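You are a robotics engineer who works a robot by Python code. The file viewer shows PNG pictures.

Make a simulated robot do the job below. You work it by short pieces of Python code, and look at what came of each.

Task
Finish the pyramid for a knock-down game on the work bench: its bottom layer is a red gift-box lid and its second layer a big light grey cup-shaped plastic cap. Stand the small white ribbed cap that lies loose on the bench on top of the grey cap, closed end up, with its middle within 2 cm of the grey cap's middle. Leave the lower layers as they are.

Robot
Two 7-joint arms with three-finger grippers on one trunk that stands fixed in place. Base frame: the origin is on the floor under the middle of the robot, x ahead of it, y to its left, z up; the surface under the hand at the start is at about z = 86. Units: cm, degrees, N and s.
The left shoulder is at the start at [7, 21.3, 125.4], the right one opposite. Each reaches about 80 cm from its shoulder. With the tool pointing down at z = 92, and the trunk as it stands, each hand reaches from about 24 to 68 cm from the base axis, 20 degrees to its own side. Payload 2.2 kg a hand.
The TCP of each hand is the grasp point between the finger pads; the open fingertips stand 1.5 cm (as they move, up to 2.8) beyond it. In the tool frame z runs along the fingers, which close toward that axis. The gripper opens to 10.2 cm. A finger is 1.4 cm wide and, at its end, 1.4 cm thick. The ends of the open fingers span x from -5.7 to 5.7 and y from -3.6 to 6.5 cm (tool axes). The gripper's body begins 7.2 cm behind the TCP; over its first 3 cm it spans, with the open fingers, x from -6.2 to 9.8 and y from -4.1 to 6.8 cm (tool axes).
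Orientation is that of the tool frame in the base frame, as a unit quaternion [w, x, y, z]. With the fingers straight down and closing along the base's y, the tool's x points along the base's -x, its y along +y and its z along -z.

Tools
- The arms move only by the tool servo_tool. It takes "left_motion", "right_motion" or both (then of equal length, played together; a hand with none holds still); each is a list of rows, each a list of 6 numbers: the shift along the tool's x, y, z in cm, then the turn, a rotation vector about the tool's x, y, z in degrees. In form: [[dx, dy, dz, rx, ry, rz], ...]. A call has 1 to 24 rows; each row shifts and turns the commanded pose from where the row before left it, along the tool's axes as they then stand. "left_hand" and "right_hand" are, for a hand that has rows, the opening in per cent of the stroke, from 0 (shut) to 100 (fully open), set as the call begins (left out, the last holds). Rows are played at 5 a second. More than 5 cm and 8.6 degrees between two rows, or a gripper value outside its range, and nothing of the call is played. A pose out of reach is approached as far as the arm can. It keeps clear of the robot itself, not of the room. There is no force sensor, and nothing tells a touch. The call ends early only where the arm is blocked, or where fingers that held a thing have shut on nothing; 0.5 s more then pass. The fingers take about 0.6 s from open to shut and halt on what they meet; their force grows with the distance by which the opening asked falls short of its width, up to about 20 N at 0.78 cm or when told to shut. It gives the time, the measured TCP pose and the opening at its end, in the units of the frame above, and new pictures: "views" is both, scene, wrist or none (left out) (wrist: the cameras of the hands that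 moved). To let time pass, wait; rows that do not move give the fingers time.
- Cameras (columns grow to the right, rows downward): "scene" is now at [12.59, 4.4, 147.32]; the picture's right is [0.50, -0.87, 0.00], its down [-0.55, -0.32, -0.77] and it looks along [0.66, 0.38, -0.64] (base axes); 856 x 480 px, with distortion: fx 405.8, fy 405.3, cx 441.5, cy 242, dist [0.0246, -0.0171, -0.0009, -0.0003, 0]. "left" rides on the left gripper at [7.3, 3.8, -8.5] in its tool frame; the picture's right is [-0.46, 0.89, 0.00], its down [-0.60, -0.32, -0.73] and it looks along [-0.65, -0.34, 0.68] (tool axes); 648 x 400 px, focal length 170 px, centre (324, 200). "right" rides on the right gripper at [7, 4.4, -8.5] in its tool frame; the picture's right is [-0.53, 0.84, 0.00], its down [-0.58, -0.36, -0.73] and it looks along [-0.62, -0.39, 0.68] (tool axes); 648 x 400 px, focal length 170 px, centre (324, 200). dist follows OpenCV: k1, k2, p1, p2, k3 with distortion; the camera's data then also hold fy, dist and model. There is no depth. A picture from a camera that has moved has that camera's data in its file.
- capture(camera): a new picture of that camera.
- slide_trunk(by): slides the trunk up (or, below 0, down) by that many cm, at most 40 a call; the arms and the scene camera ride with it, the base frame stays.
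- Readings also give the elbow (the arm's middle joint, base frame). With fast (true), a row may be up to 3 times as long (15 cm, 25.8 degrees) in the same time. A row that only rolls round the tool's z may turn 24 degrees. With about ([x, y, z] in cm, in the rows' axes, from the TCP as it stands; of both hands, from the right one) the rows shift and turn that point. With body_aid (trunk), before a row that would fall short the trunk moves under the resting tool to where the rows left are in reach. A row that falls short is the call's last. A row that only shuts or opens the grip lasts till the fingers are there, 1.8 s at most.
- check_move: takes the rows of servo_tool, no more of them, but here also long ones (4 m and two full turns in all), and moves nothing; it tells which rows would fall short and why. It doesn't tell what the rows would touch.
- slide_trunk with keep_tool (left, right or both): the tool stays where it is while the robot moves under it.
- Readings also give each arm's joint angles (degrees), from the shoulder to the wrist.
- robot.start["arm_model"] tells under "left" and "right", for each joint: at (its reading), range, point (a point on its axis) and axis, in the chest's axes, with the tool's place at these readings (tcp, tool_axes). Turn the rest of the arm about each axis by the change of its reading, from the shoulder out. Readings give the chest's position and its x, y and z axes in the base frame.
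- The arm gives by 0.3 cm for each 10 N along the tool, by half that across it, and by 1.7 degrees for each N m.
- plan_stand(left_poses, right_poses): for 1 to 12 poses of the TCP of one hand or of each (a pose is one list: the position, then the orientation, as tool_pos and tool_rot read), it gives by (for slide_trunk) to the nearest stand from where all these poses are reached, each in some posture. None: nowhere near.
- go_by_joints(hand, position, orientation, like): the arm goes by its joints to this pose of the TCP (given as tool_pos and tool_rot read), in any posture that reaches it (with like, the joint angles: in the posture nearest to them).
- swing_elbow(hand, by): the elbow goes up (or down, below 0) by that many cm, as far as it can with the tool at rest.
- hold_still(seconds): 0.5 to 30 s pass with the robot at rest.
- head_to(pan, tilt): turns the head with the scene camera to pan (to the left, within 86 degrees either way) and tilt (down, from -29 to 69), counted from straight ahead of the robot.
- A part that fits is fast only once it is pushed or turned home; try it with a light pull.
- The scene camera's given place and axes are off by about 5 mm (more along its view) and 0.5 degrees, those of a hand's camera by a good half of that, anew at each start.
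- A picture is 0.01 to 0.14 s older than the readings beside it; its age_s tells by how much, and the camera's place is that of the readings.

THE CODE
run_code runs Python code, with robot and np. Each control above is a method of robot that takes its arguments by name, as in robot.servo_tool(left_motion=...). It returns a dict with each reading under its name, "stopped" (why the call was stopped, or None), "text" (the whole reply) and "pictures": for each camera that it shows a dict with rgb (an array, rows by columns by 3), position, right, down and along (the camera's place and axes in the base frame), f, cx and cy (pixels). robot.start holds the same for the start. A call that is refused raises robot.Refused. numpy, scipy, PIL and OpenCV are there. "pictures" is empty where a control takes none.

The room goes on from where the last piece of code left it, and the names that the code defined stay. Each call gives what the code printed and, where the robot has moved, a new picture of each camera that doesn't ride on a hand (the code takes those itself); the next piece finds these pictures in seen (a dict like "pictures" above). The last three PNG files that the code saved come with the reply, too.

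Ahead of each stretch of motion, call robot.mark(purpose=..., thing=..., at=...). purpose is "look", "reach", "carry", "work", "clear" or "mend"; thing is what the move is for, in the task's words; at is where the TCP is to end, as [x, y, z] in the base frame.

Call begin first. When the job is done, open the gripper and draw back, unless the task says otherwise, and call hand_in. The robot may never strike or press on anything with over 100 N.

Request:
begin()

```text
The code runs in /workdir/runs/start0.
t: 0.0
left_tool_pos: [43.8, 33.58, 111.36]
left_tool_rot: [0.0, 0.0, 1.0, -0.001]
left_width: 10.01
left_joint angles: [66.8, 62.3, -45.9, 105.9, 85.7, -115.2, 38.6]
left_elbow: [22.33, 47.28, 120.97]
right_tool_pos: [53.75, -7.99, 115.48]
right_tool_rot: [0.0, 0.0, 1.0, 0.0]
right_width: 9.97
right_joint angles: [101.6, 19.8, -86.2, 73.9, -81.6, 100.3, -124.7]
right_elbow: [35.74, -28.99, 131.18]
trunk travel left (down, up): [-79.1, 14.9]
chest position: [-0.05, -0.05, 125.4]
chest axes: [[1.0, 0.0, 0.0], [0.0, 1.0, 0.0], [0.0, 0.0, 1.0]]
head pan, tilt: [30.1, 39.9]
at 0 s; pictures: scene
```

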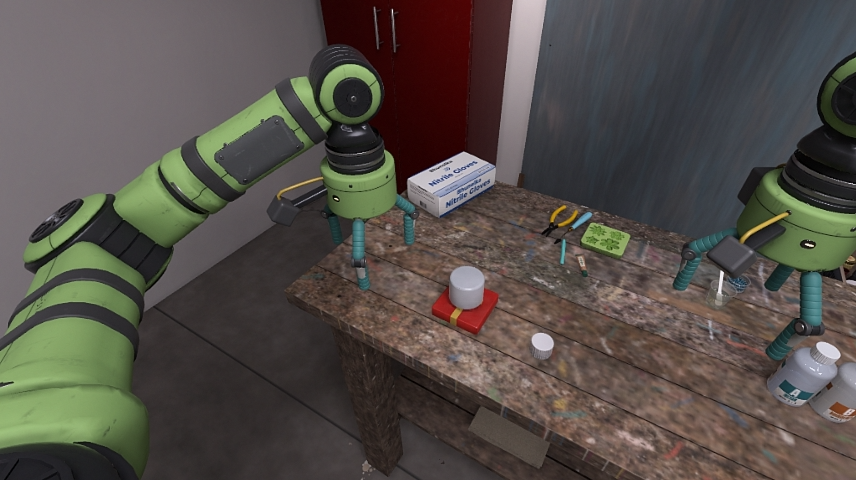

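```python
from PIL import Image
import cv2
print(robot.start.keys())
print(robot.start['arm_model'])
S=robot.capture(camera='scene')['pictures']['scene']
L=robot.capture(camera='left')['pictures']['left']
R=robot.capture(camera='right')['pictures']['right']
for p in (S,L,R): print({k:v for k,v in p.items() if k!='rgb'})
def crop(p,box,s,name):
    im=Image.fromarray(p['rgb']).crop(box); im=im.resize((im.width*s,im.height*s),Image.BICUBIC); im.save(name)
crop(S,(420,250,580,380),7,'s.png')
crop(L,(0,0,648,400),2,'l.png')
crop(R,(0,0,648,400),2,'r.png')
```

```text
dict_keys(['stopped', 'text', 't', 'left_tool_pos', 'left_tool_rot', 'left_width', 'left_joint angles', 'left_elbow', 'right_tool_pos', 'right_tool_rot', 'right_width', 'right_joint angles', 'right_elbow', 'trunk travel left (down, up)', 'chest position', 'chest axes', 'head pan, tilt', 'pictures', 'arm_model'])
{'left': {'at': [66.84, 62.32, -45.87, 105.95, 85.69, -115.17, 38.55], 'range': [[-66.0, 170.0], [-23.0, 147.0], [-147.0, 147.0], [2.0, 144.0], [-164.0, 164.0], [-115.0, 115.0], [-172.0, 172.0]], 'point': [[7.0, 14.62, 0.0], [7.0, 21.33, 0.0], [10.87, 29.34, -1.65], [22.35, 47.08, -4.39], [30.51, 44.24, -0.8], [43.91, 33.56, 7.25], [43.91, 33.56, 1.75]], 'axis': [[0.0, -1.0, 0.0], [0.3934, 0.0, 0.9194], [-0.4271, -0.8855, 0.1827], [0.2846, -0.3235, -0.9024], [-0.7079, 0.5639, -0.4253], [-0.6233, -0.782, 0.0004], [0.0002, 0.0004, 1.0]], 'slides': [False, False, False, False, False, False, False], 'tcp': [43.91, 33.55, -14.1], 'tool_axes': [[-1.0, 0.0, 0.0002], [0.0, 1.0, -0.0004], [-0.0002, -0.0004, -1.0]]}, 'right': {'at': [101.55, 19.81, -86.23, 73.92, -81.55, 100.32, -124.73], 'range': [[-66.0, 170.0], [-23.0, 147.0], [-147.0, 147.0], [2.0, 144.0], [-164.0, 164.0], [-115.0, 115.0], [-172.0, 172.0]], 'point':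 [[7.0, -14.62, 0.0], [7.0, -21.33, 0.0], [15.34, -24.39, 1.7], [35.72, -28.85, 6.06], [43.0, -23.34, 8.07], [53.63, -8.04, 11.47], [53.62, -8.04, 5.97]], 'axis': [[0.0, -1.0, 0.0], [0.2003, 0.0, -0.9797], [0.9218, -0.3389, 0.1884], [-0.2217, -0.0619, 0.9731], [0.561, 0.8082, 0.1792], [-0.8215, 0.5702, 0.0001], [-0.0001, 0.0001, -1.0]], 'slides': [False, False, False, False, False, False, False], 'tcp': [53.62, -8.03, -9.88], 'tool_axes': [[-1.0, 0.0006, 0.0001], [0.0006, 1.0, 0.0001], [-0.0001, 0.0001, -1.0]]}}
{'position': array([ 12.59,   4.4 , 147.32]), 'right': array([ 0.5011, -0.8654,  0.    ]), 'down': array([-0.5549, -0.3214, -0.7673]), 'along': array([ 0.664 ,  0.3845, -0.6413]), 'f': 405.8, 'cx': 441.5, 'cy': 242.0, 'fy': 405.3, 'dist': array([ 0.0246, -0.0171, -0.0009, -0.0003,  0.    ]), 'model': 'radial', 'age_s': 0.036}
{'position': array([ 36.57,  37.45, 119.84]), 'right': array([0.4642, 0.8857, 0.0011]), 'down': array([ 0.6038, -0.3173,  0.7313]), 'along': array([ 0.648 , -0.3388, -0.6821]), 'f': 170.5, 'cx': 324.0, 'cy': 200.0, 'age_s': 0.032}
{'position': array([ 46.49,  -3.46, 123.83]), 'right': array([ 0.5348,  0.845 , -0.0014]), 'down': array([ 0.5779, -0.3645,  0.7302]), 'along': array([ 0.6165, -0.3913, -0.6833]), 'f': 170.5, 'cx': 324.0, 'cy': 200.0, 'age_s': 0.039}
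at 0 s; pictures: s.png, l.png, r.png
```

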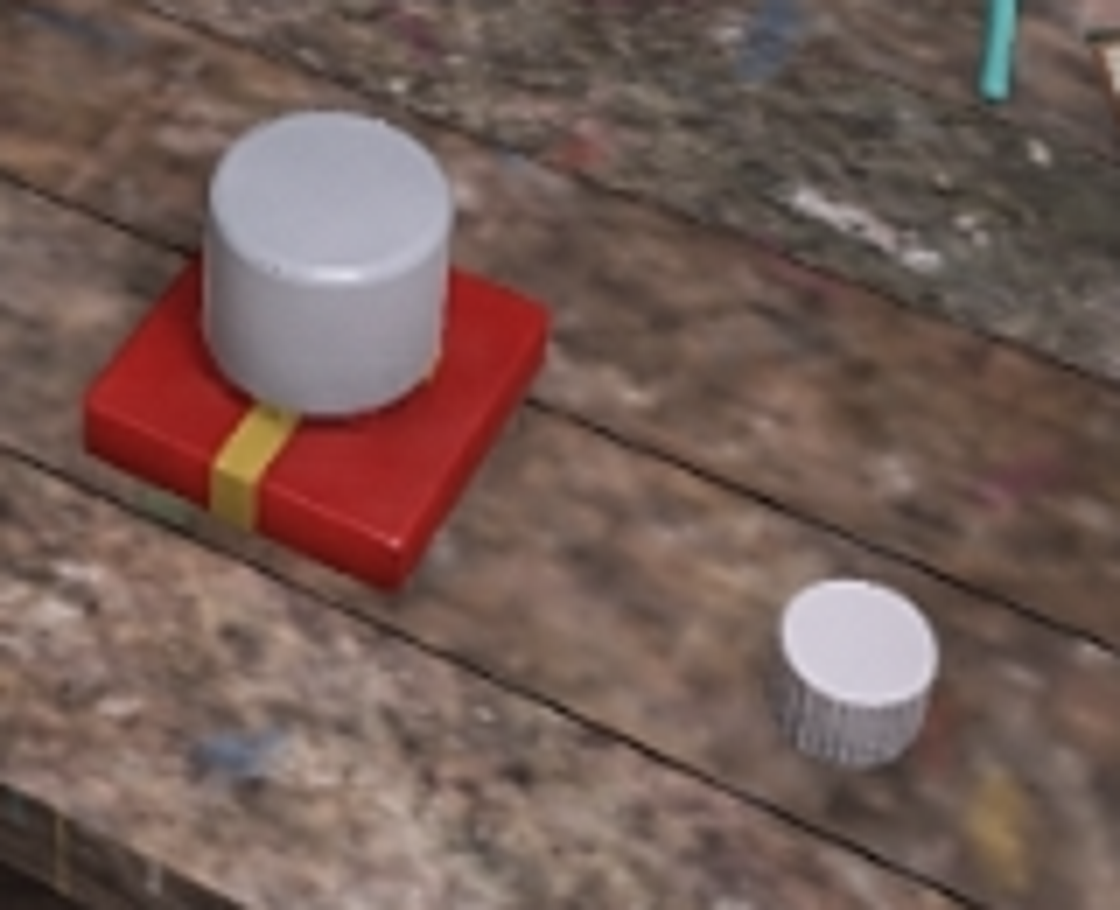

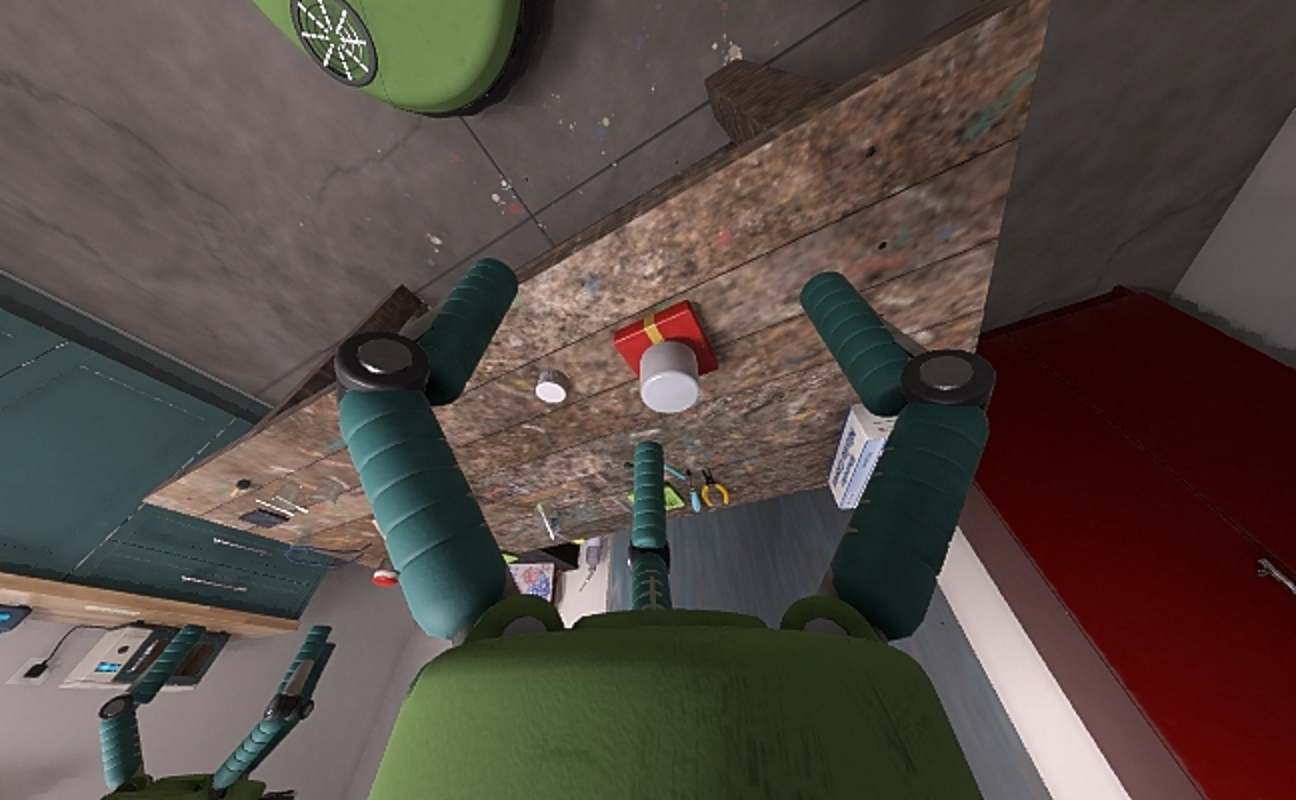

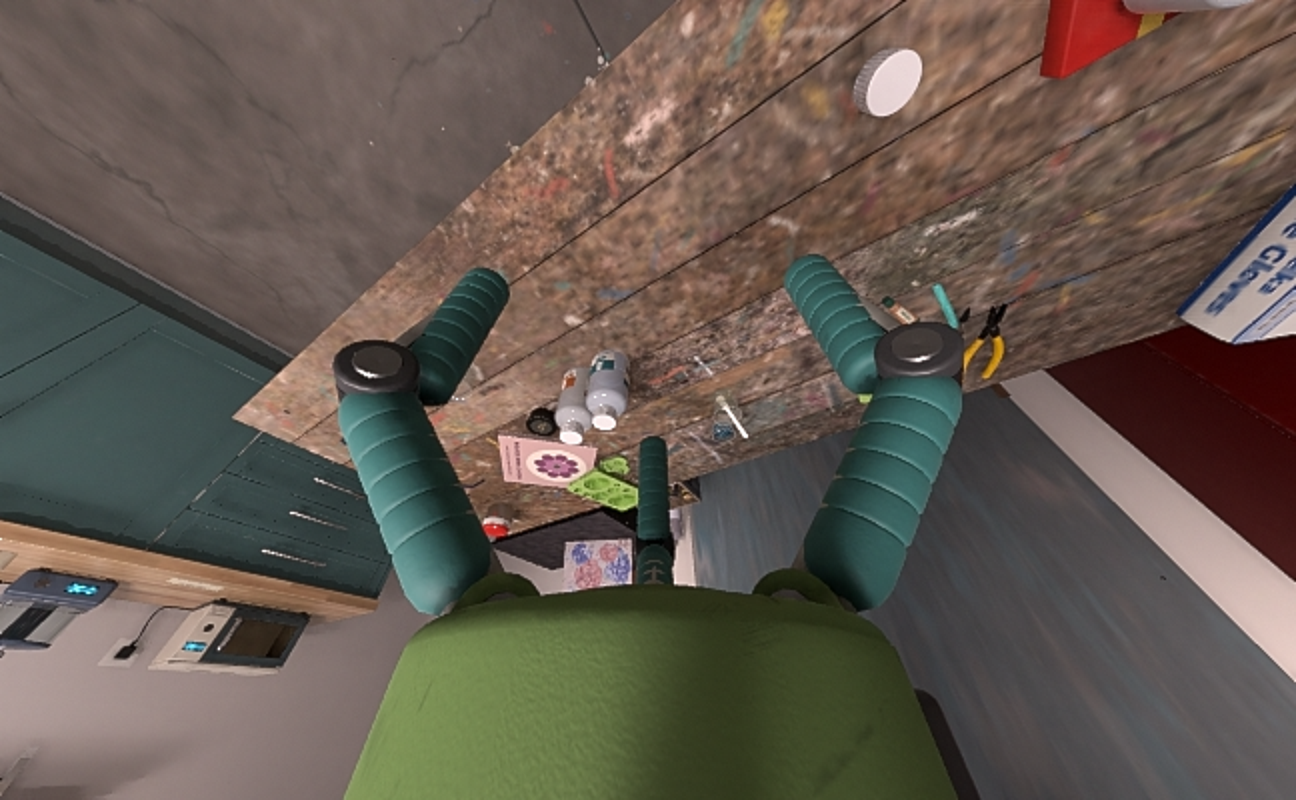

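```python
def ray(p,u,v):
    if 'dist' in p:
        K=np.array([[p['f'],0,p['cx']],[0,p['fy'],p['cy']],[0,0,1]])
        x,y=cv2.undistortPoints(np.array([[[u,v]]],float),K,p['dist'])[0,0]
    else: x,y=(u-p['cx'])/p['f'],(v-p['cy'])/p['f']
    d=p['along']+x*p['right']+y*p['down']; return np.array(p['position']),d/np.linalg.norm(d)
def proj(p,P):
    P=np.atleast_2d(P)-p['position']
    c=np.stack([P@p['right'],P@p['down'],P@p['along']],1)
    K=np.array([[p['f'],0,p['cx']],[0,p.get('fy',p['f']),p['cy']],[0,0,1]])
    return cv2.projectPoints(c,np.zeros(3),np.zeros(3),K,np.array(p.get('dist',np.zeros(5))))[0][:,0]
def tri(rs):
    A=sum(np.eye(3)-np.outer(d,d) for o,d in rs); b=sum((np.eye(3)-np.outer(d,d))@o for o,d in rs)
    X=np.linalg.solve(A,b); return X,[np.linalg.norm(np.cross(X-o,d)) for o,d in rs]
def onz(p,u,v,z):
    o,d=ray(p,u,v); return o+d*(z-o[2])/d[2]
w=[ray(S,420+859/7-.5,250+641/7-.5),ray(L,551/2-.5,390.5/2-.5),ray(R,893.5/2-.5,82.5/2-.5)]
print(tri(w),tri(w[:2]),tri(w[1:]),tri(w[::2]))
g=[ray(S,420+331/7-.5,250+195/7-.5),ray(L,670/2-.5,392/2-.5)]
print(tri(g))
crop(L,(255,140,375,220),10,'l.png')
crop(R,(410,0,648,80),5,'r.png')
```

```text
(array([58.81972925, 11.06005931, 88.18751806]), [np.float64(0.3079735514837263), np.float64(0.1625474794632324), np.float64(0.3080844474289704)]) (array([59.17772127, 10.9718929 , 87.95402757]), [np.float64(0.1414359227446486), np.float64(0.14143592274464076)]) (array([58.72372233, 11.14972117, 88.05442785]), [np.float64(0.18186815771025705), np.float64(0.18186815771025022)]) (array([58.22972925, 10.72041564, 89.2365424 ]), [np.float64(0.13773994983383206), np.float64(0.13773994983381208)])
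(array([61.23391093, 27.19563819, 93.85526931]), [np.float64(0.13578943263729262), np.float64(0.13578943263729726)])
at 0 s; pictures: l.png, r.png
```

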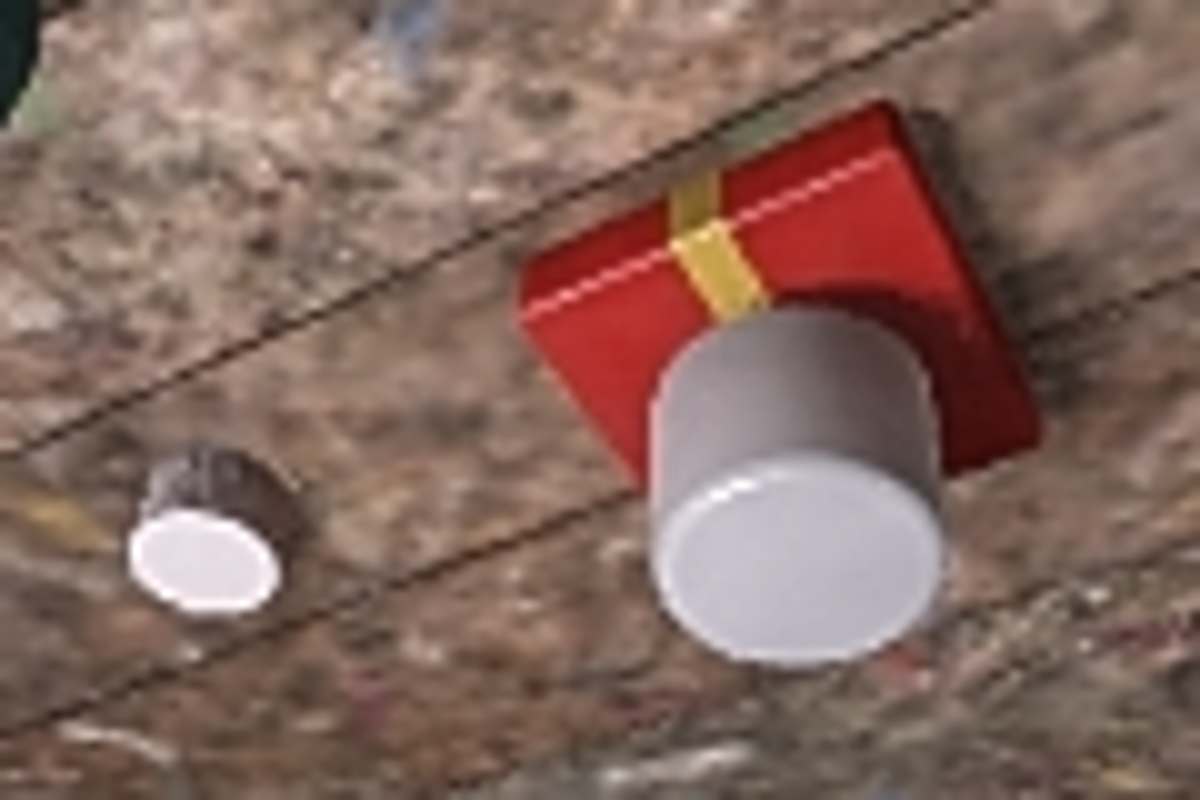

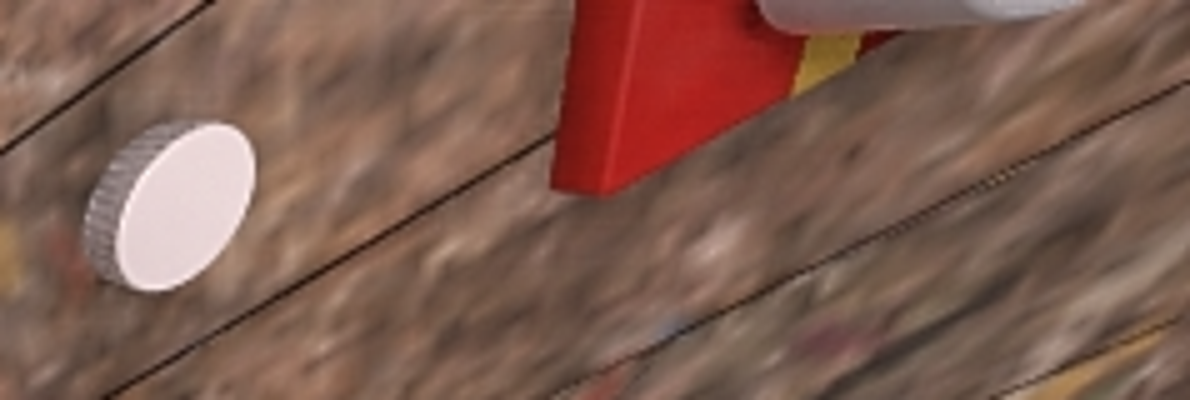

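```python
from PIL import ImageDraw
from scipy.spatial.transform import Rotation as Rot
def ov(p,box,s,circs):
    im=Image.fromarray(p['rgb']).crop(box); im=im.resize((im.width*s,im.height*s),Image.BICUBIC); d=ImageDraw.Draw(im)
    for (x,y,z,r) in circs:
        a=np.linspace(0,2*np.pi,50); q=proj(p,np.stack([x+r*np.cos(a),y+r*np.sin(a),z+0*a],1))
        q=(q+.5-np.array(box[:2]))*s
        for t in q: d.ellipse([t[0]-1.5,t[1]-1.5,t[0]+1.5,t[1]+1.5],fill=(0,255,0))
    return im
sp=lambda x,y: ray(S,420+x/7-.5,250+y/7-.5)
lp=lambda x,y: ray(L,255+x/10-.5,140+y/10-.5)
rp=lambda x,y: ray(R,410+x/5-.5,y/5-.5)
print('white top',tri([sp(859,641),lp(205,561),rp(187,207)]))
print('grey top',tri([sp(331,195),lp(798,562)]))
print('lid near right top',tri([sp(400,545),lp(521,320)]))
print('lid near right bot',tri([sp(396,591),lp(524,268)]))
print('lid near left top',tri([sp(85,403),lp(895,150)]))
print('lid near left bot',tri([sp(85,448),lp(882,99)]))
print('lid far right top',tri([sp(549,308),rp(607,196)]))
print('lid far right bot',tri([sp(545,360),rp(551,188)]))
circs=[(58.8,11.06,88.2,1.95),(58.8,11.06,85.6,1.95),(61.23,27.2,93.85,3.25),(61.23,27.2,87.9,3.25)]
ov(S,(420,250,580,380),7,circs).save('s.png');ov(L,(255,140,375,220),10,circs).save('l.png');ov(R,(410,0,648,80),5,circs).save('r.png')
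for yaw in (-60,-30,0,30):
    q=(Rot.from_euler('z',yaw,degrees=True)*Rot.from_quat([0,1,0,0])).as_quat(); q=[q[3],*q[:3]]
    print(yaw,robot.plan_stand(left_poses=[[58.8,11.06,88.8,*q],[61.2,27.2,101,*q],[61.2,27.2,97,*q],[61.2,27.2,106,*q]])['text'])
```

```text
white top (array([58.82389781, 11.05537553, 88.36152689]), [np.float64(0.2177329474815229), np.float64(0.19414560224437774), np.float64(0.2996896566295921)])
grey top (array([61.17775758, 27.16529726, 93.93508405]), [np.float64(0.1234288794740734), np.float64(0.12342887947409756)])
lid near right top (array([56.5489552 , 22.39517124, 87.61689396]), [np.float64(0.031645957450183115), np.float64(0.031645957450188056)])
lid near right bot (array([56.47885493, 22.38415479, 85.71332645]), [np.float64(0.0076747571446753), np.float64(0.007674757144671741)])
lid near left top (array([56.37701428, 31.95501575, 87.79544591]), [np.float64(0.02643322403642872), np.float64(0.026433224036430298)])
lid near left bot (array([56.16442153, 31.89343407, 86.10004599]), [np.float64(0.07866877568435901), np.float64(0.0786687756843408)])
lid far right top (array([65.27841774, 22.06670028, 88.30173259]), [np.float64(0.2529207657005116), np.float64(0.2529207657004892)])
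lid far right bot (array([65.09416051, 21.90859573, 86.37991648]), [np.float64(0.2710839245511702), np.float64(0.27108392455118346)])
-60 by: 0.0
-30 by: 0.0
0 by: 0.0
30 by: 0.0
at 0 s; pictures: scene, s.png, l.png, r.png
```

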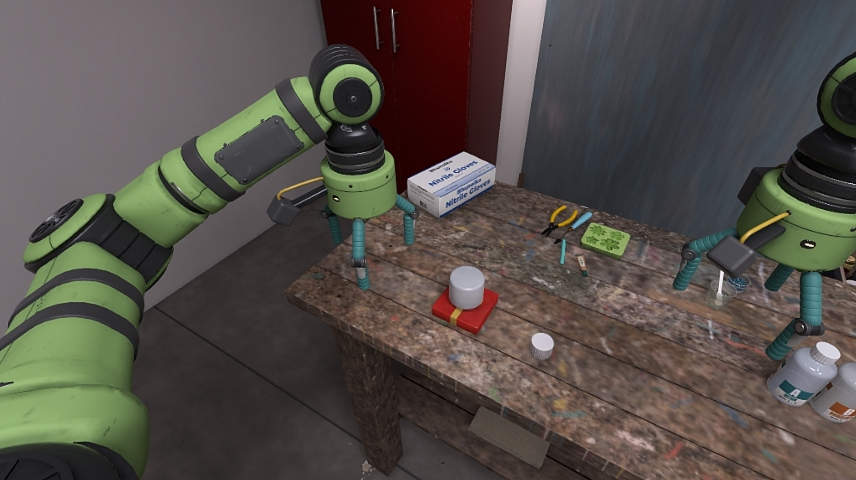

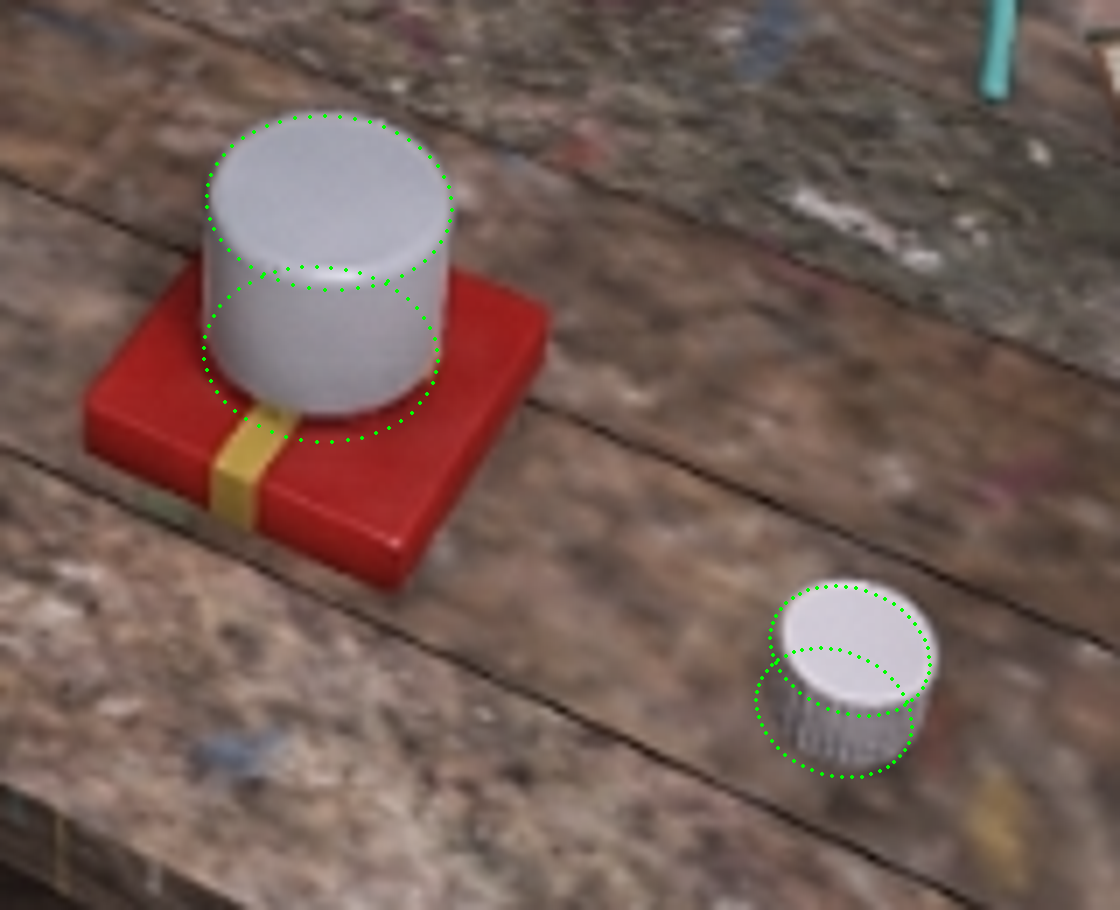

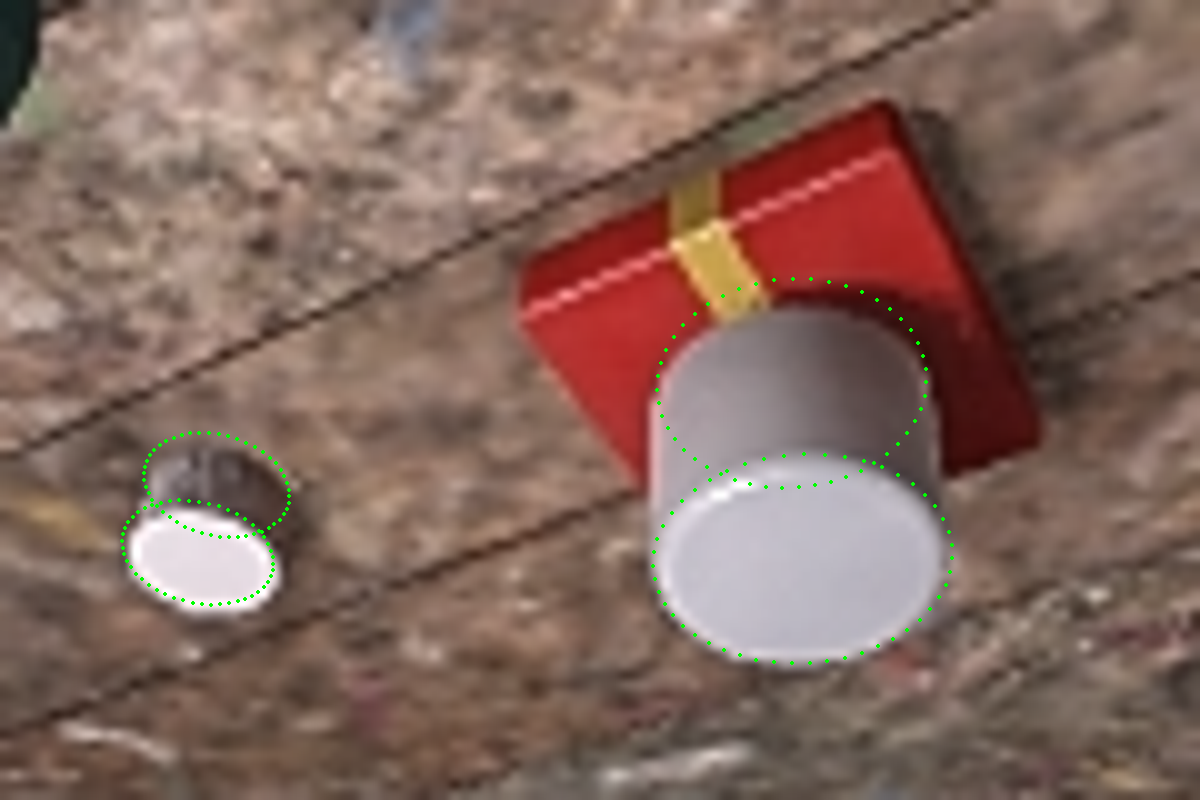

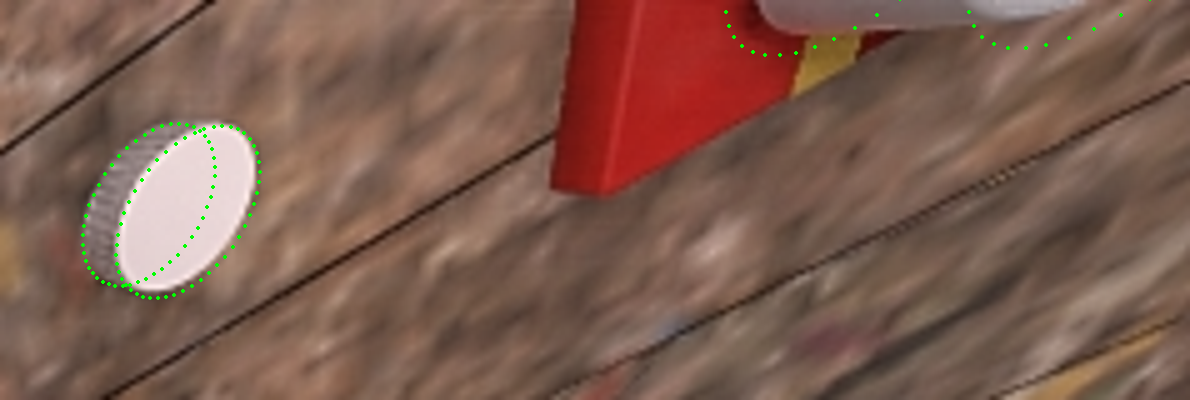

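```python
from scipy.interpolate import CubicSpline
from math import comb
state=dict(robot.start)
def Rq(q): return Rot.from_quat([q[1],q[2],q[3],q[0]])
DOWN=Rot.from_quat([0,1,0,0])
def bez(ctrl,n):
    ctrl=np.array(ctrl,float); k=len(ctrl)-1
    t=np.linspace(0,1,400); P=sum(comb(k,i)*((1-t)**(k-i)*t**i)[:,None]*ctrl[i] for i in range(k+1))
    s=np.r_[0,np.cumsum(np.linalg.norm(np.diff(P,axis=0),axis=1))]
    u=np.linspace(0,1,n+1); e=(3*u**2-2*u**3)*s[-1]
    return np.stack([np.interp(e,s,P[:,j]) for j in range(3)],1)
def rows_of(P): return [[*map(float,DOWN.inv().apply(d)),0,0,0] for d in np.diff(np.array(P,float),axis=0)]
def show(r): print({k:r[k] for k in ('stopped','t','left_tool_pos','left_tool_rot','left_width','left_joint angles','chest position','right_tool_pos') if k in r})
p0=np.array(state['left_tool_pos'])
print(robot.check_move(left_motion=rows_of([p0,[55,16,104],[58.8,11.05,95],[58.8,11.05,89],[58.8,11.05,100],[61.2,27.2,101],[61.2,27.2,96.5],[61.2,27.2,106],[52,30,111]]))['text'])
print(bez([p0,[58.8,11.05,108],[58.8,11.05,95]],14).round(1))
```

```text
every row is in reach
[[ 43.8  33.6 111.4]
 [ 44.1  33.2 111.3]
 [ 44.8  32.  111.1]
 [ 46.   30.2 110.8]
 [ 47.5  28.  110.3]
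 [ 49.3  25.4 109.6]
 [ 51.2  22.5 108.7]
 [ 53.1  19.7 107.4]
 [ 54.9  16.9 105.8]
 [ 56.5  14.6 103.8]
 [ 57.7  12.7 101.4]
 [ 58.4  11.6  99. ]
 [ 58.7  11.2  96.9]
 [ 58.8  11.1  95.5]
 [ 58.8  11.   95. ]]
at 0 s; pictures: scene
```

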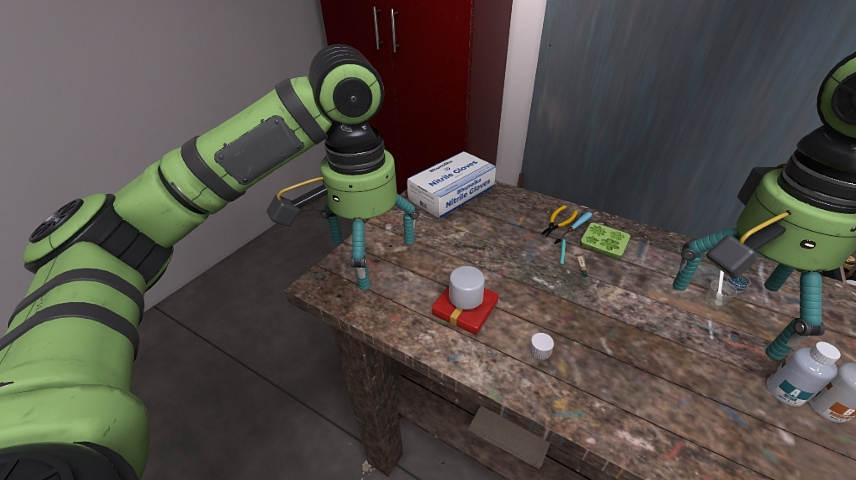

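```python
robot.mark(purpose='reach',thing='small white ribbed cap',at=[58.8,11.05,89.2])
r=robot.servo_tool(left_motion=rows_of(bez([p0,[58.8,11.05,108],[58.8,11.05,94]],14)),left_hand=62,views='both');show(r)
L1=r['pictures']['left'];S1=r['pictures']['scene']
circs=[(58.8,11.05,88.35,1.88),(58.8,11.05,85.9,1.88),(61.2,27.2,93.9,3.25),(61.2,27.2,88.8,3.3)]
ov(L1,(0,0,648,400),2,circs).save('l.png')
crop(S1,(420,220,620,380),6,'s.png')
```

```text
{'stopped': None, 't': 3.3, 'left_tool_pos': [59.08, 11.14, 93.84], 'left_tool_rot': [0.0, 0.0, 1.0, -0.001], 'left_width': 6.1, 'left_joint angles': [73.8, 15.4, -78.4, 56.0, 73.2, -87.2, 39.4], 'chest position': [-0.0, 0.05, 125.17], 'right_tool_pos': [53.75, -7.99, 115.48]}
at 3 s; pictures: scene, l.png, s.png
```

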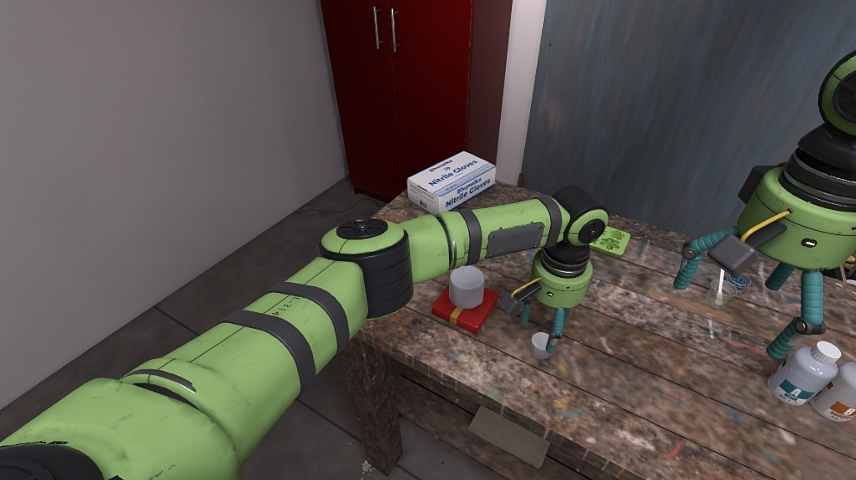

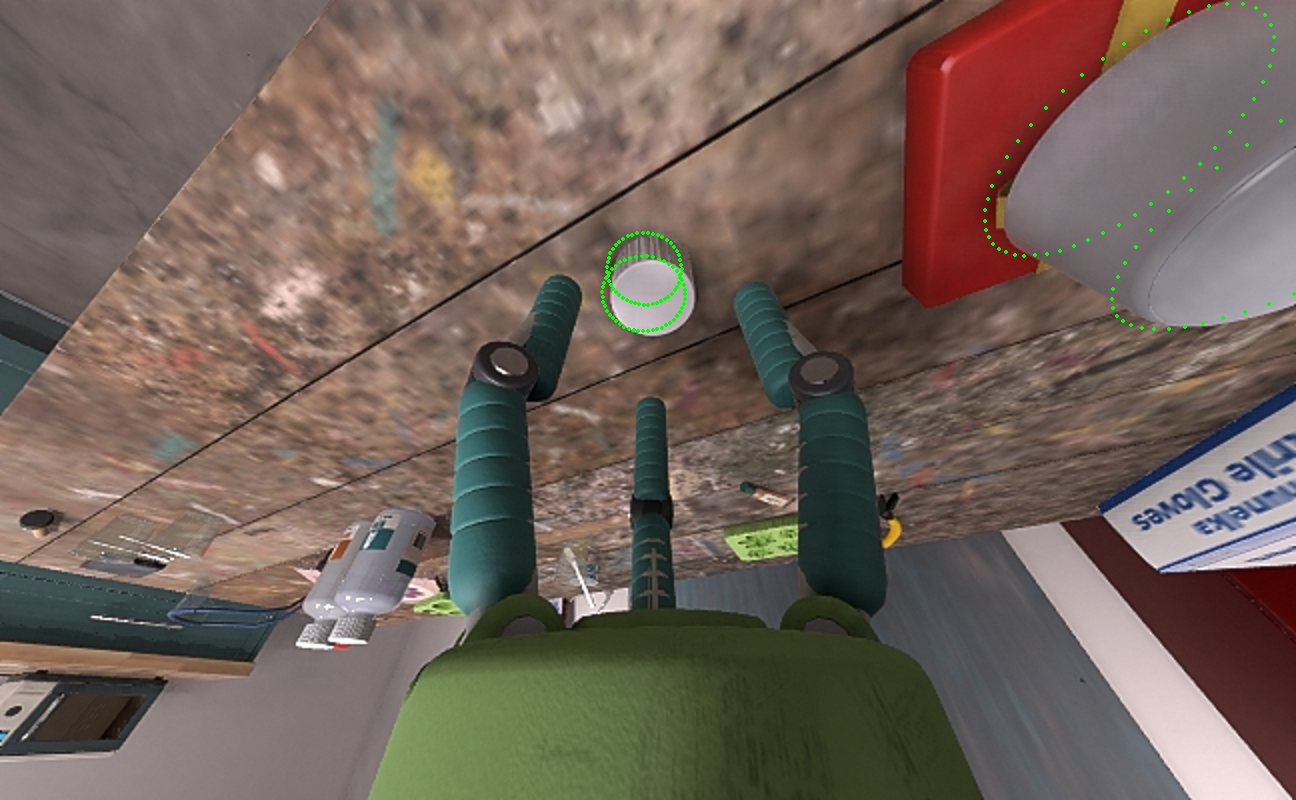

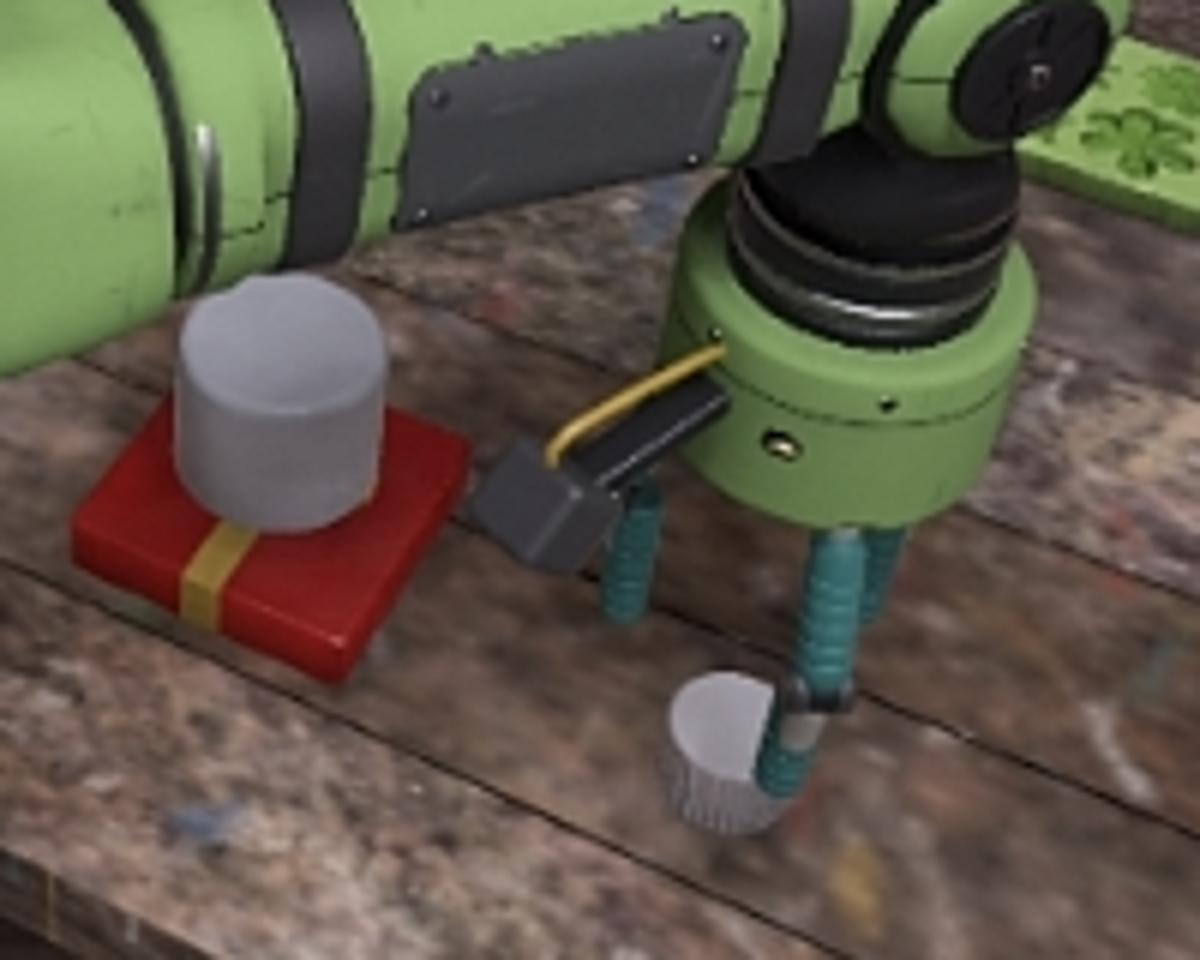

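```python
c=robot.capture(camera='left');print(c['text']);L1=c['pictures']['left'];print({k:v for k,v in L1.items() if k!='rgb'})
R1=robot.capture(camera='right')['pictures']['right']
crop(L1,(260,100,400,220),8,'l.png')
crop(L1,(440,0,648,175),6,'l2.png')
crop(R1,(380,0,648,120),5,'r.png')
```

```text
taken
{'position': array([ 51.74,  15.06, 102.44]), 'right': array([ 0.4658,  0.8849, -0.0016]), 'down': array([ 0.605 , -0.3172,  0.7303]), 'along': array([ 0.6457, -0.3411, -0.6831]), 'f': 170.5, 'cx': 324.0, 'cy': 200.0, 'age_s': 0.037}
at 3 s; pictures: l.png, l2.png, r.png
```

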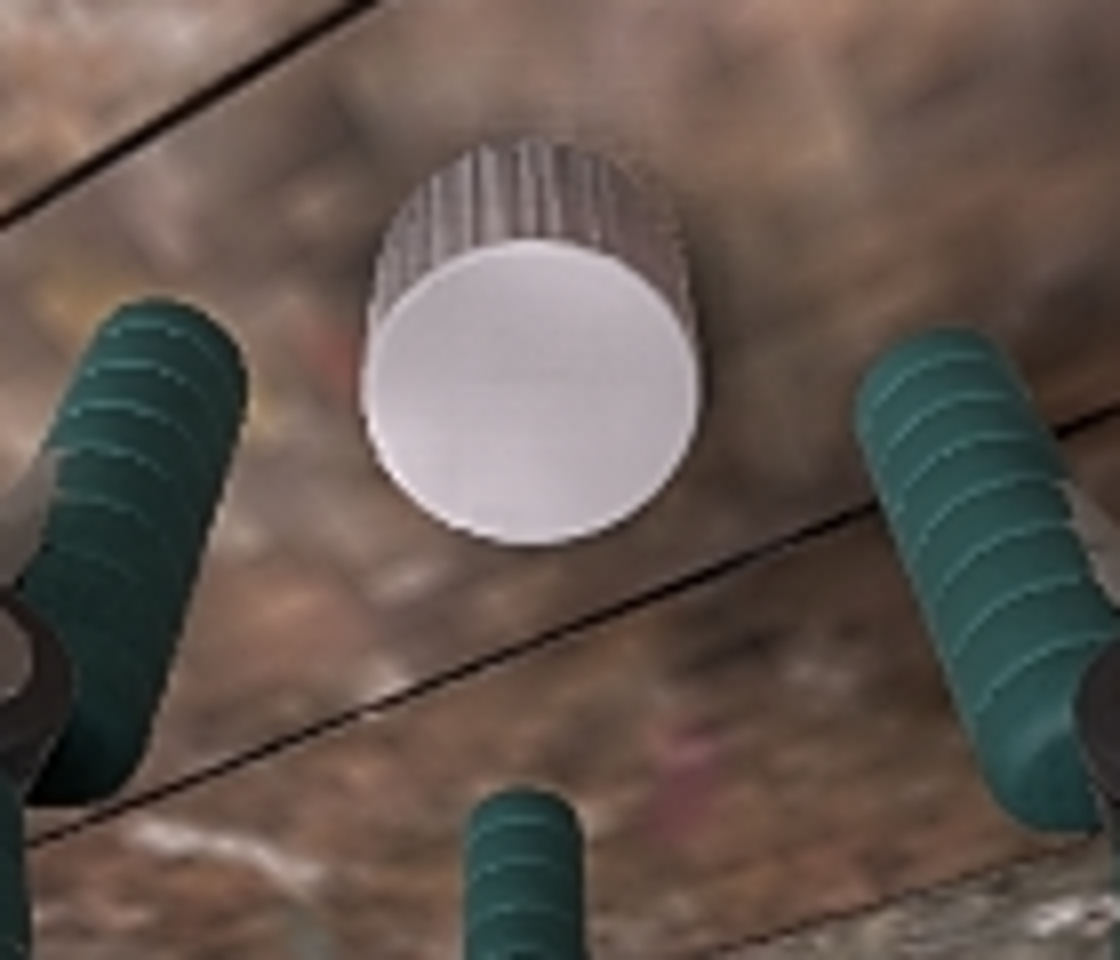

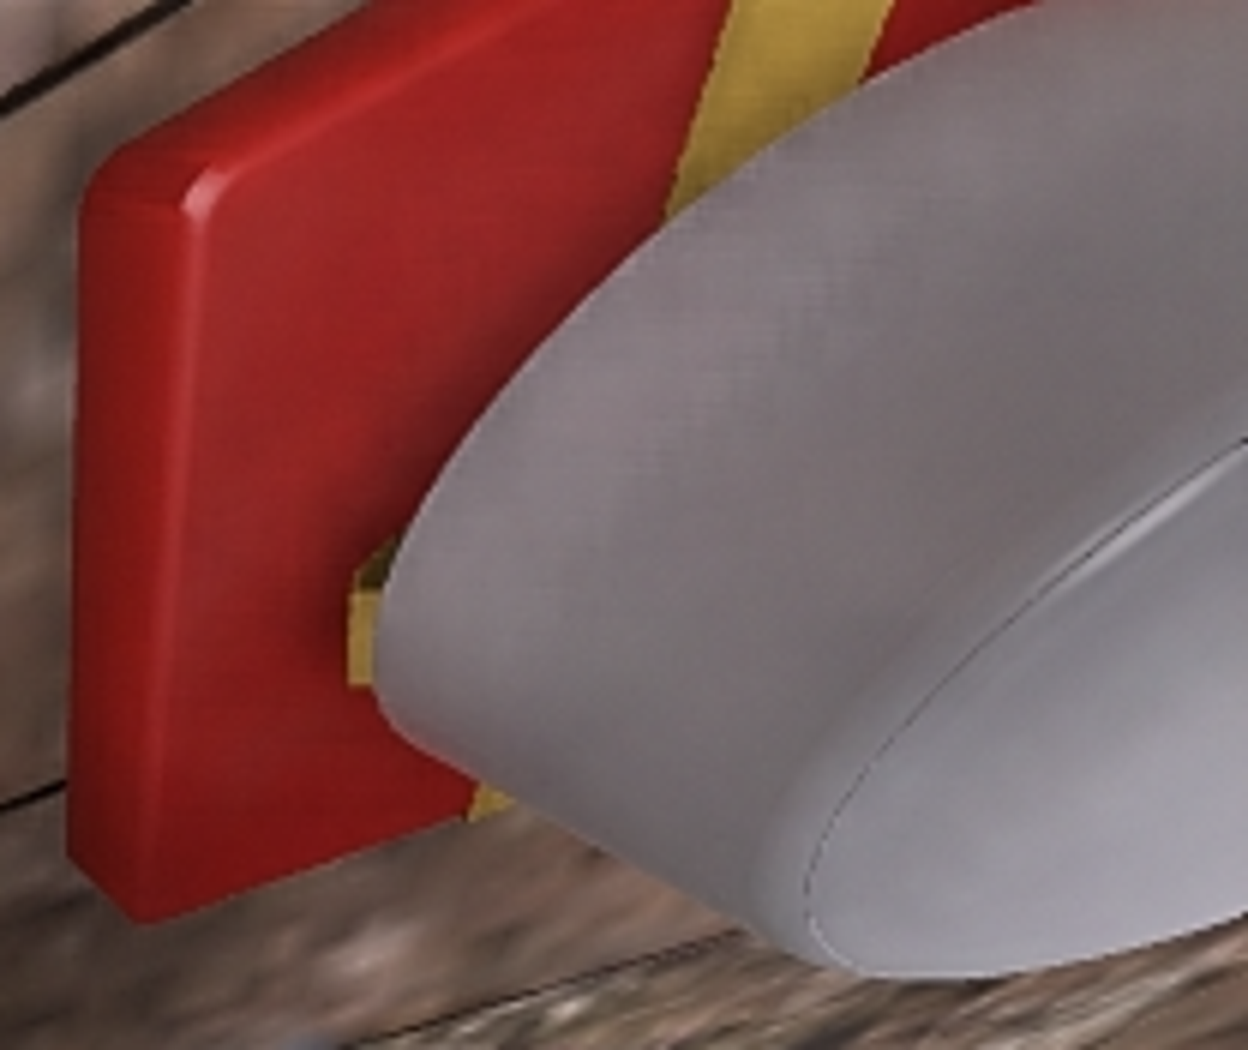

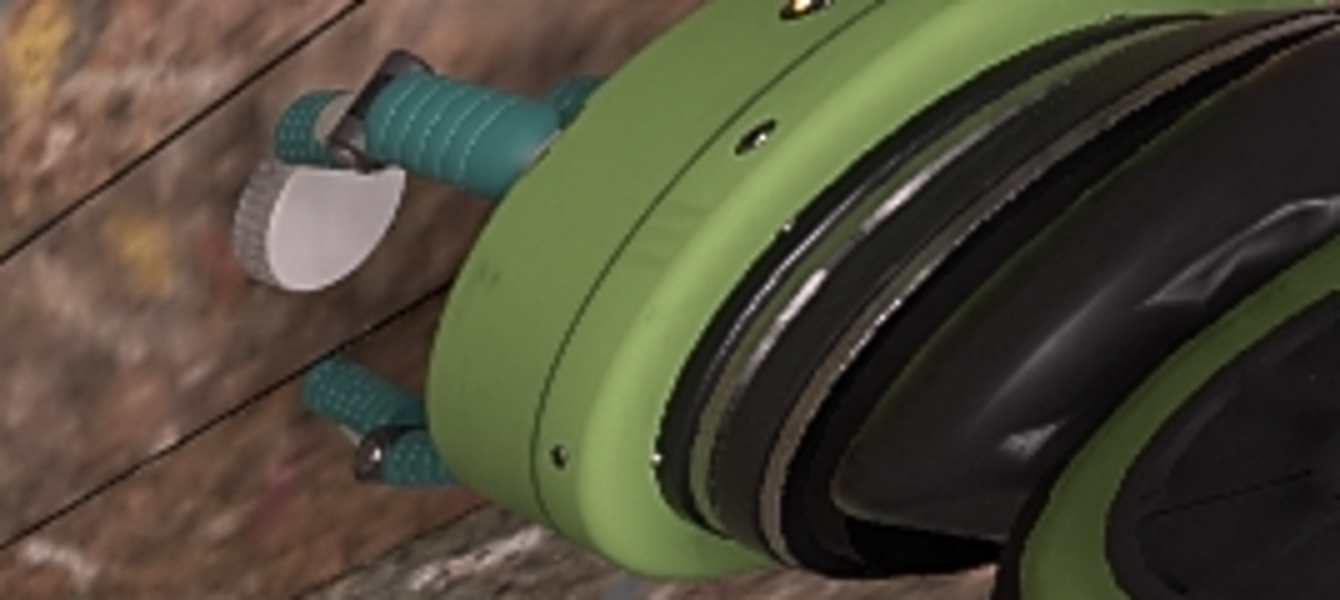

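```python
from scipy.optimize import least_squares
def rays(p,box,s,pts): return [ray(p,box[0]+x/s-.5,box[1]+y/s-.5) for x,y in pts]
def cres(rs,x,y,z,rad):
    return [np.hypot(*(o+d*(z-o[2])/d[2]-[x,y,z])[:2])-rad for o,d in rs]
wt1=rays(L1,(260,100),8,[(533,240),(367,390),(699,390),(535,546),(410,292),(655,290),(420,501),(650,500)])
wb1=rays(L1,(260,100),8,[(530,138),(440,168),(385,243),(625,168),(480,146)])
wt0=rays(L,(255,140),10,[(129,553),(281,572),(190,509),(220,614)])
wb0=rays(L,(255,140),10,[(205,447)])
wtR=rays(R,(410,0),5,[(116,245),(256,168),(220,123),(153,291)])
wtS=rays(S,(420,250),7,[(781,630),(937,653),(845,579),(872,704)])
for name,o in (('L0',wt0),('R',wtR),('S',wtS),('all',wt0+wtR+wtS)):
    f=least_squares(lambda v:cres(wt1+o,*v[:4])+cres(wb1,v[0],v[1],v[4],v[3]+.04),[59,11,88.3,1.9,85.9]);print(name,f.x.round(2),np.abs(f.fun).max().round(2))
l2=lambda x,y: rays(L1,(440,0),6,[(x,y)])[0]
print('lid nr top',tri([l2(200,190),lp(523,318)]),tri([l2(200,190),sp(400,545)]))
print('lid nr bot',tri([l2(88,180),lp(524,268)]),tri([l2(88,180),sp(396,591)]))
print('lid fr top',tri([l2(145,922),rp(607,196)]),tri([l2(145,922),sp(549,308)]))
print('lid fr bot',tri([l2(68,858),rp(551,188)]))
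gb1=rays(L1,(440,0),6,[(1030,3),(860,85),(665,222),(520,372),(420,515),(380,605),(376,680)])
gt1=rays(L1,(440,0),6,[(1245,440),(1070,565),(900,725),(820,840),(808,910),(850,968)])
gb0=rays(L,(255,140),10,[(800,306),(720,324),(665,368),(880,327),(920,362)])
gbS=rays(S,(420,250),7,[(325,416),(260,402),(215,365),(390,403),(432,368)])
gt0=rays(L,(255,140),10,[(800,463),(797,662),(664,565),(935,565)])
gtS=rays(S,(420,250),7,[(214,192),(449,198),(330,112),(335,271)])
for name,a,b in (('L0',gb0,gt0),('S',gbS,gtS),('all',gb0+gbS,gt0+gtS)):
    f=least_squares(lambda v:cres(gb1+a,*v),[61,27,88.8,3.3]);print(name,'bot',f.x.round(2),np.abs(f.fun).max().round(2))
    f=least_squares(lambda v:cres(gt1+b,*v),[61,27,93.8,3.]);print(name,'top',f.x.round(2),np.abs(f.fun).max().round(2))
for pt in [(352,592),(350,686)]:
    o,d=l2(*pt);print(o+d*(88.6-o[2])/d[2])
```

```text
L0 [59.04 11.37 88.55  1.91 86.15] 0.17
R [59.19 11.26 88.16  1.95 85.78] 0.32
S [59.64 11.09 87.56  2.   84.58] 0.13
all [59.13 11.17 88.25  1.94 85.81] 0.33
lid nr top (array([56.33287256, 22.66046081, 88.05180366]), [np.float64(0.039486335926426634), np.float64(0.03948633592642266)]) (array([56.19615892, 22.37609079, 88.25247127]), [np.float64(0.19267170972605935), np.float64(0.192671709726044)])
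lid nr bot (array([56.27951139, 22.56620494, 86.1086666 ]), [np.float64(0.03637576021266246), np.float64(0.03637576021267755)]) (array([56.21395464, 22.37340927, 86.23318634]), [np.float64(0.14682809680189318), np.float64(0.14682809680190353)])
lid fr top (array([65.33191836, 22.30958543, 88.15860356]), [np.float64(0.3321087435652253), np.float64(0.3321087435652542)]) (array([64.15990019, 21.80641399, 89.77038499]), [np.float64(0.06903125288137697), np.float64(0.06903125288136742)])
lid fr bot (array([65.20432313, 22.15482161, 86.16894518]), [np.float64(0.33793965560793326), np.float64(0.3379396556079153)])
L0 bot [60.93 27.36 89.53  3.31] 0.13
L0 top [60.92 27.28 94.37  2.98] 0.19
S bot [60.69 27.02 89.82  3.25] 0.19
S top [60.89 27.04 94.59  3.01] 0.12
all bot [60.93 27.27 89.59  3.38] 0.24
all top [60.99 27.24 94.38  2.99] 0.29
[61.12589533 24.34846226 88.6       ]
[62.44174212 24.5344539  88.6       ]
at 3 s; pictures: none, as the robot has not moved
```

```python
cur=np.array([59.05,11.18,93.9]); G=np.array([59.06,11.27,89.3])
robot.mark(purpose='reach',thing='small white ribbed cap',at=G.tolist())
r=robot.servo_tool(left_motion=rows_of(bez([cur,G],5)),views='wrist');show(r)
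L2=r['pictures']['left']
r=robot.servo_tool(left_motion=[[0]*6],left_hand=31,views='both');show(r)
L3=r['pictures']['left'];S3=r['pictures']['scene'];rg=r
crop(L2,(220,100,440,260),5,'l.png');crop(L3,(220,100,440,260),5,'l2.png');crop(S3,(420,240,620,390),6,'s.png')
```

```text
{'stopped': None, 't': 4.7, 'left_tool_pos': [58.84, 11.12, 89.36], 'left_tool_rot': [0.0, 0.0, 1.0, -0.001], 'left_width': 6.1, 'left_joint angles': [69.8, 13.3, -79.0, 51.0, 70.9, -82.3, 37.0], 'chest position': [0.01, 0.05, 125.17], 'right_tool_pos': [53.76, -7.99, 115.48]}
{'stopped': None, 't': 5.8, 'left_tool_pos': [58.84, 11.14, 89.35], 'left_tool_rot': [0.0, 0.0, 1.0, -0.001], 'left_width': 3.48, 'left_joint angles': [69.7, 13.3, -79.0, 51.0, 70.9, -82.3, 37.0], 'chest position': [-0.0, 0.05, 125.17], 'right_tool_pos': [53.76, -7.99, 115.48]}
at 6 s; pictures: scene, l.png, l2.png, s.png
```

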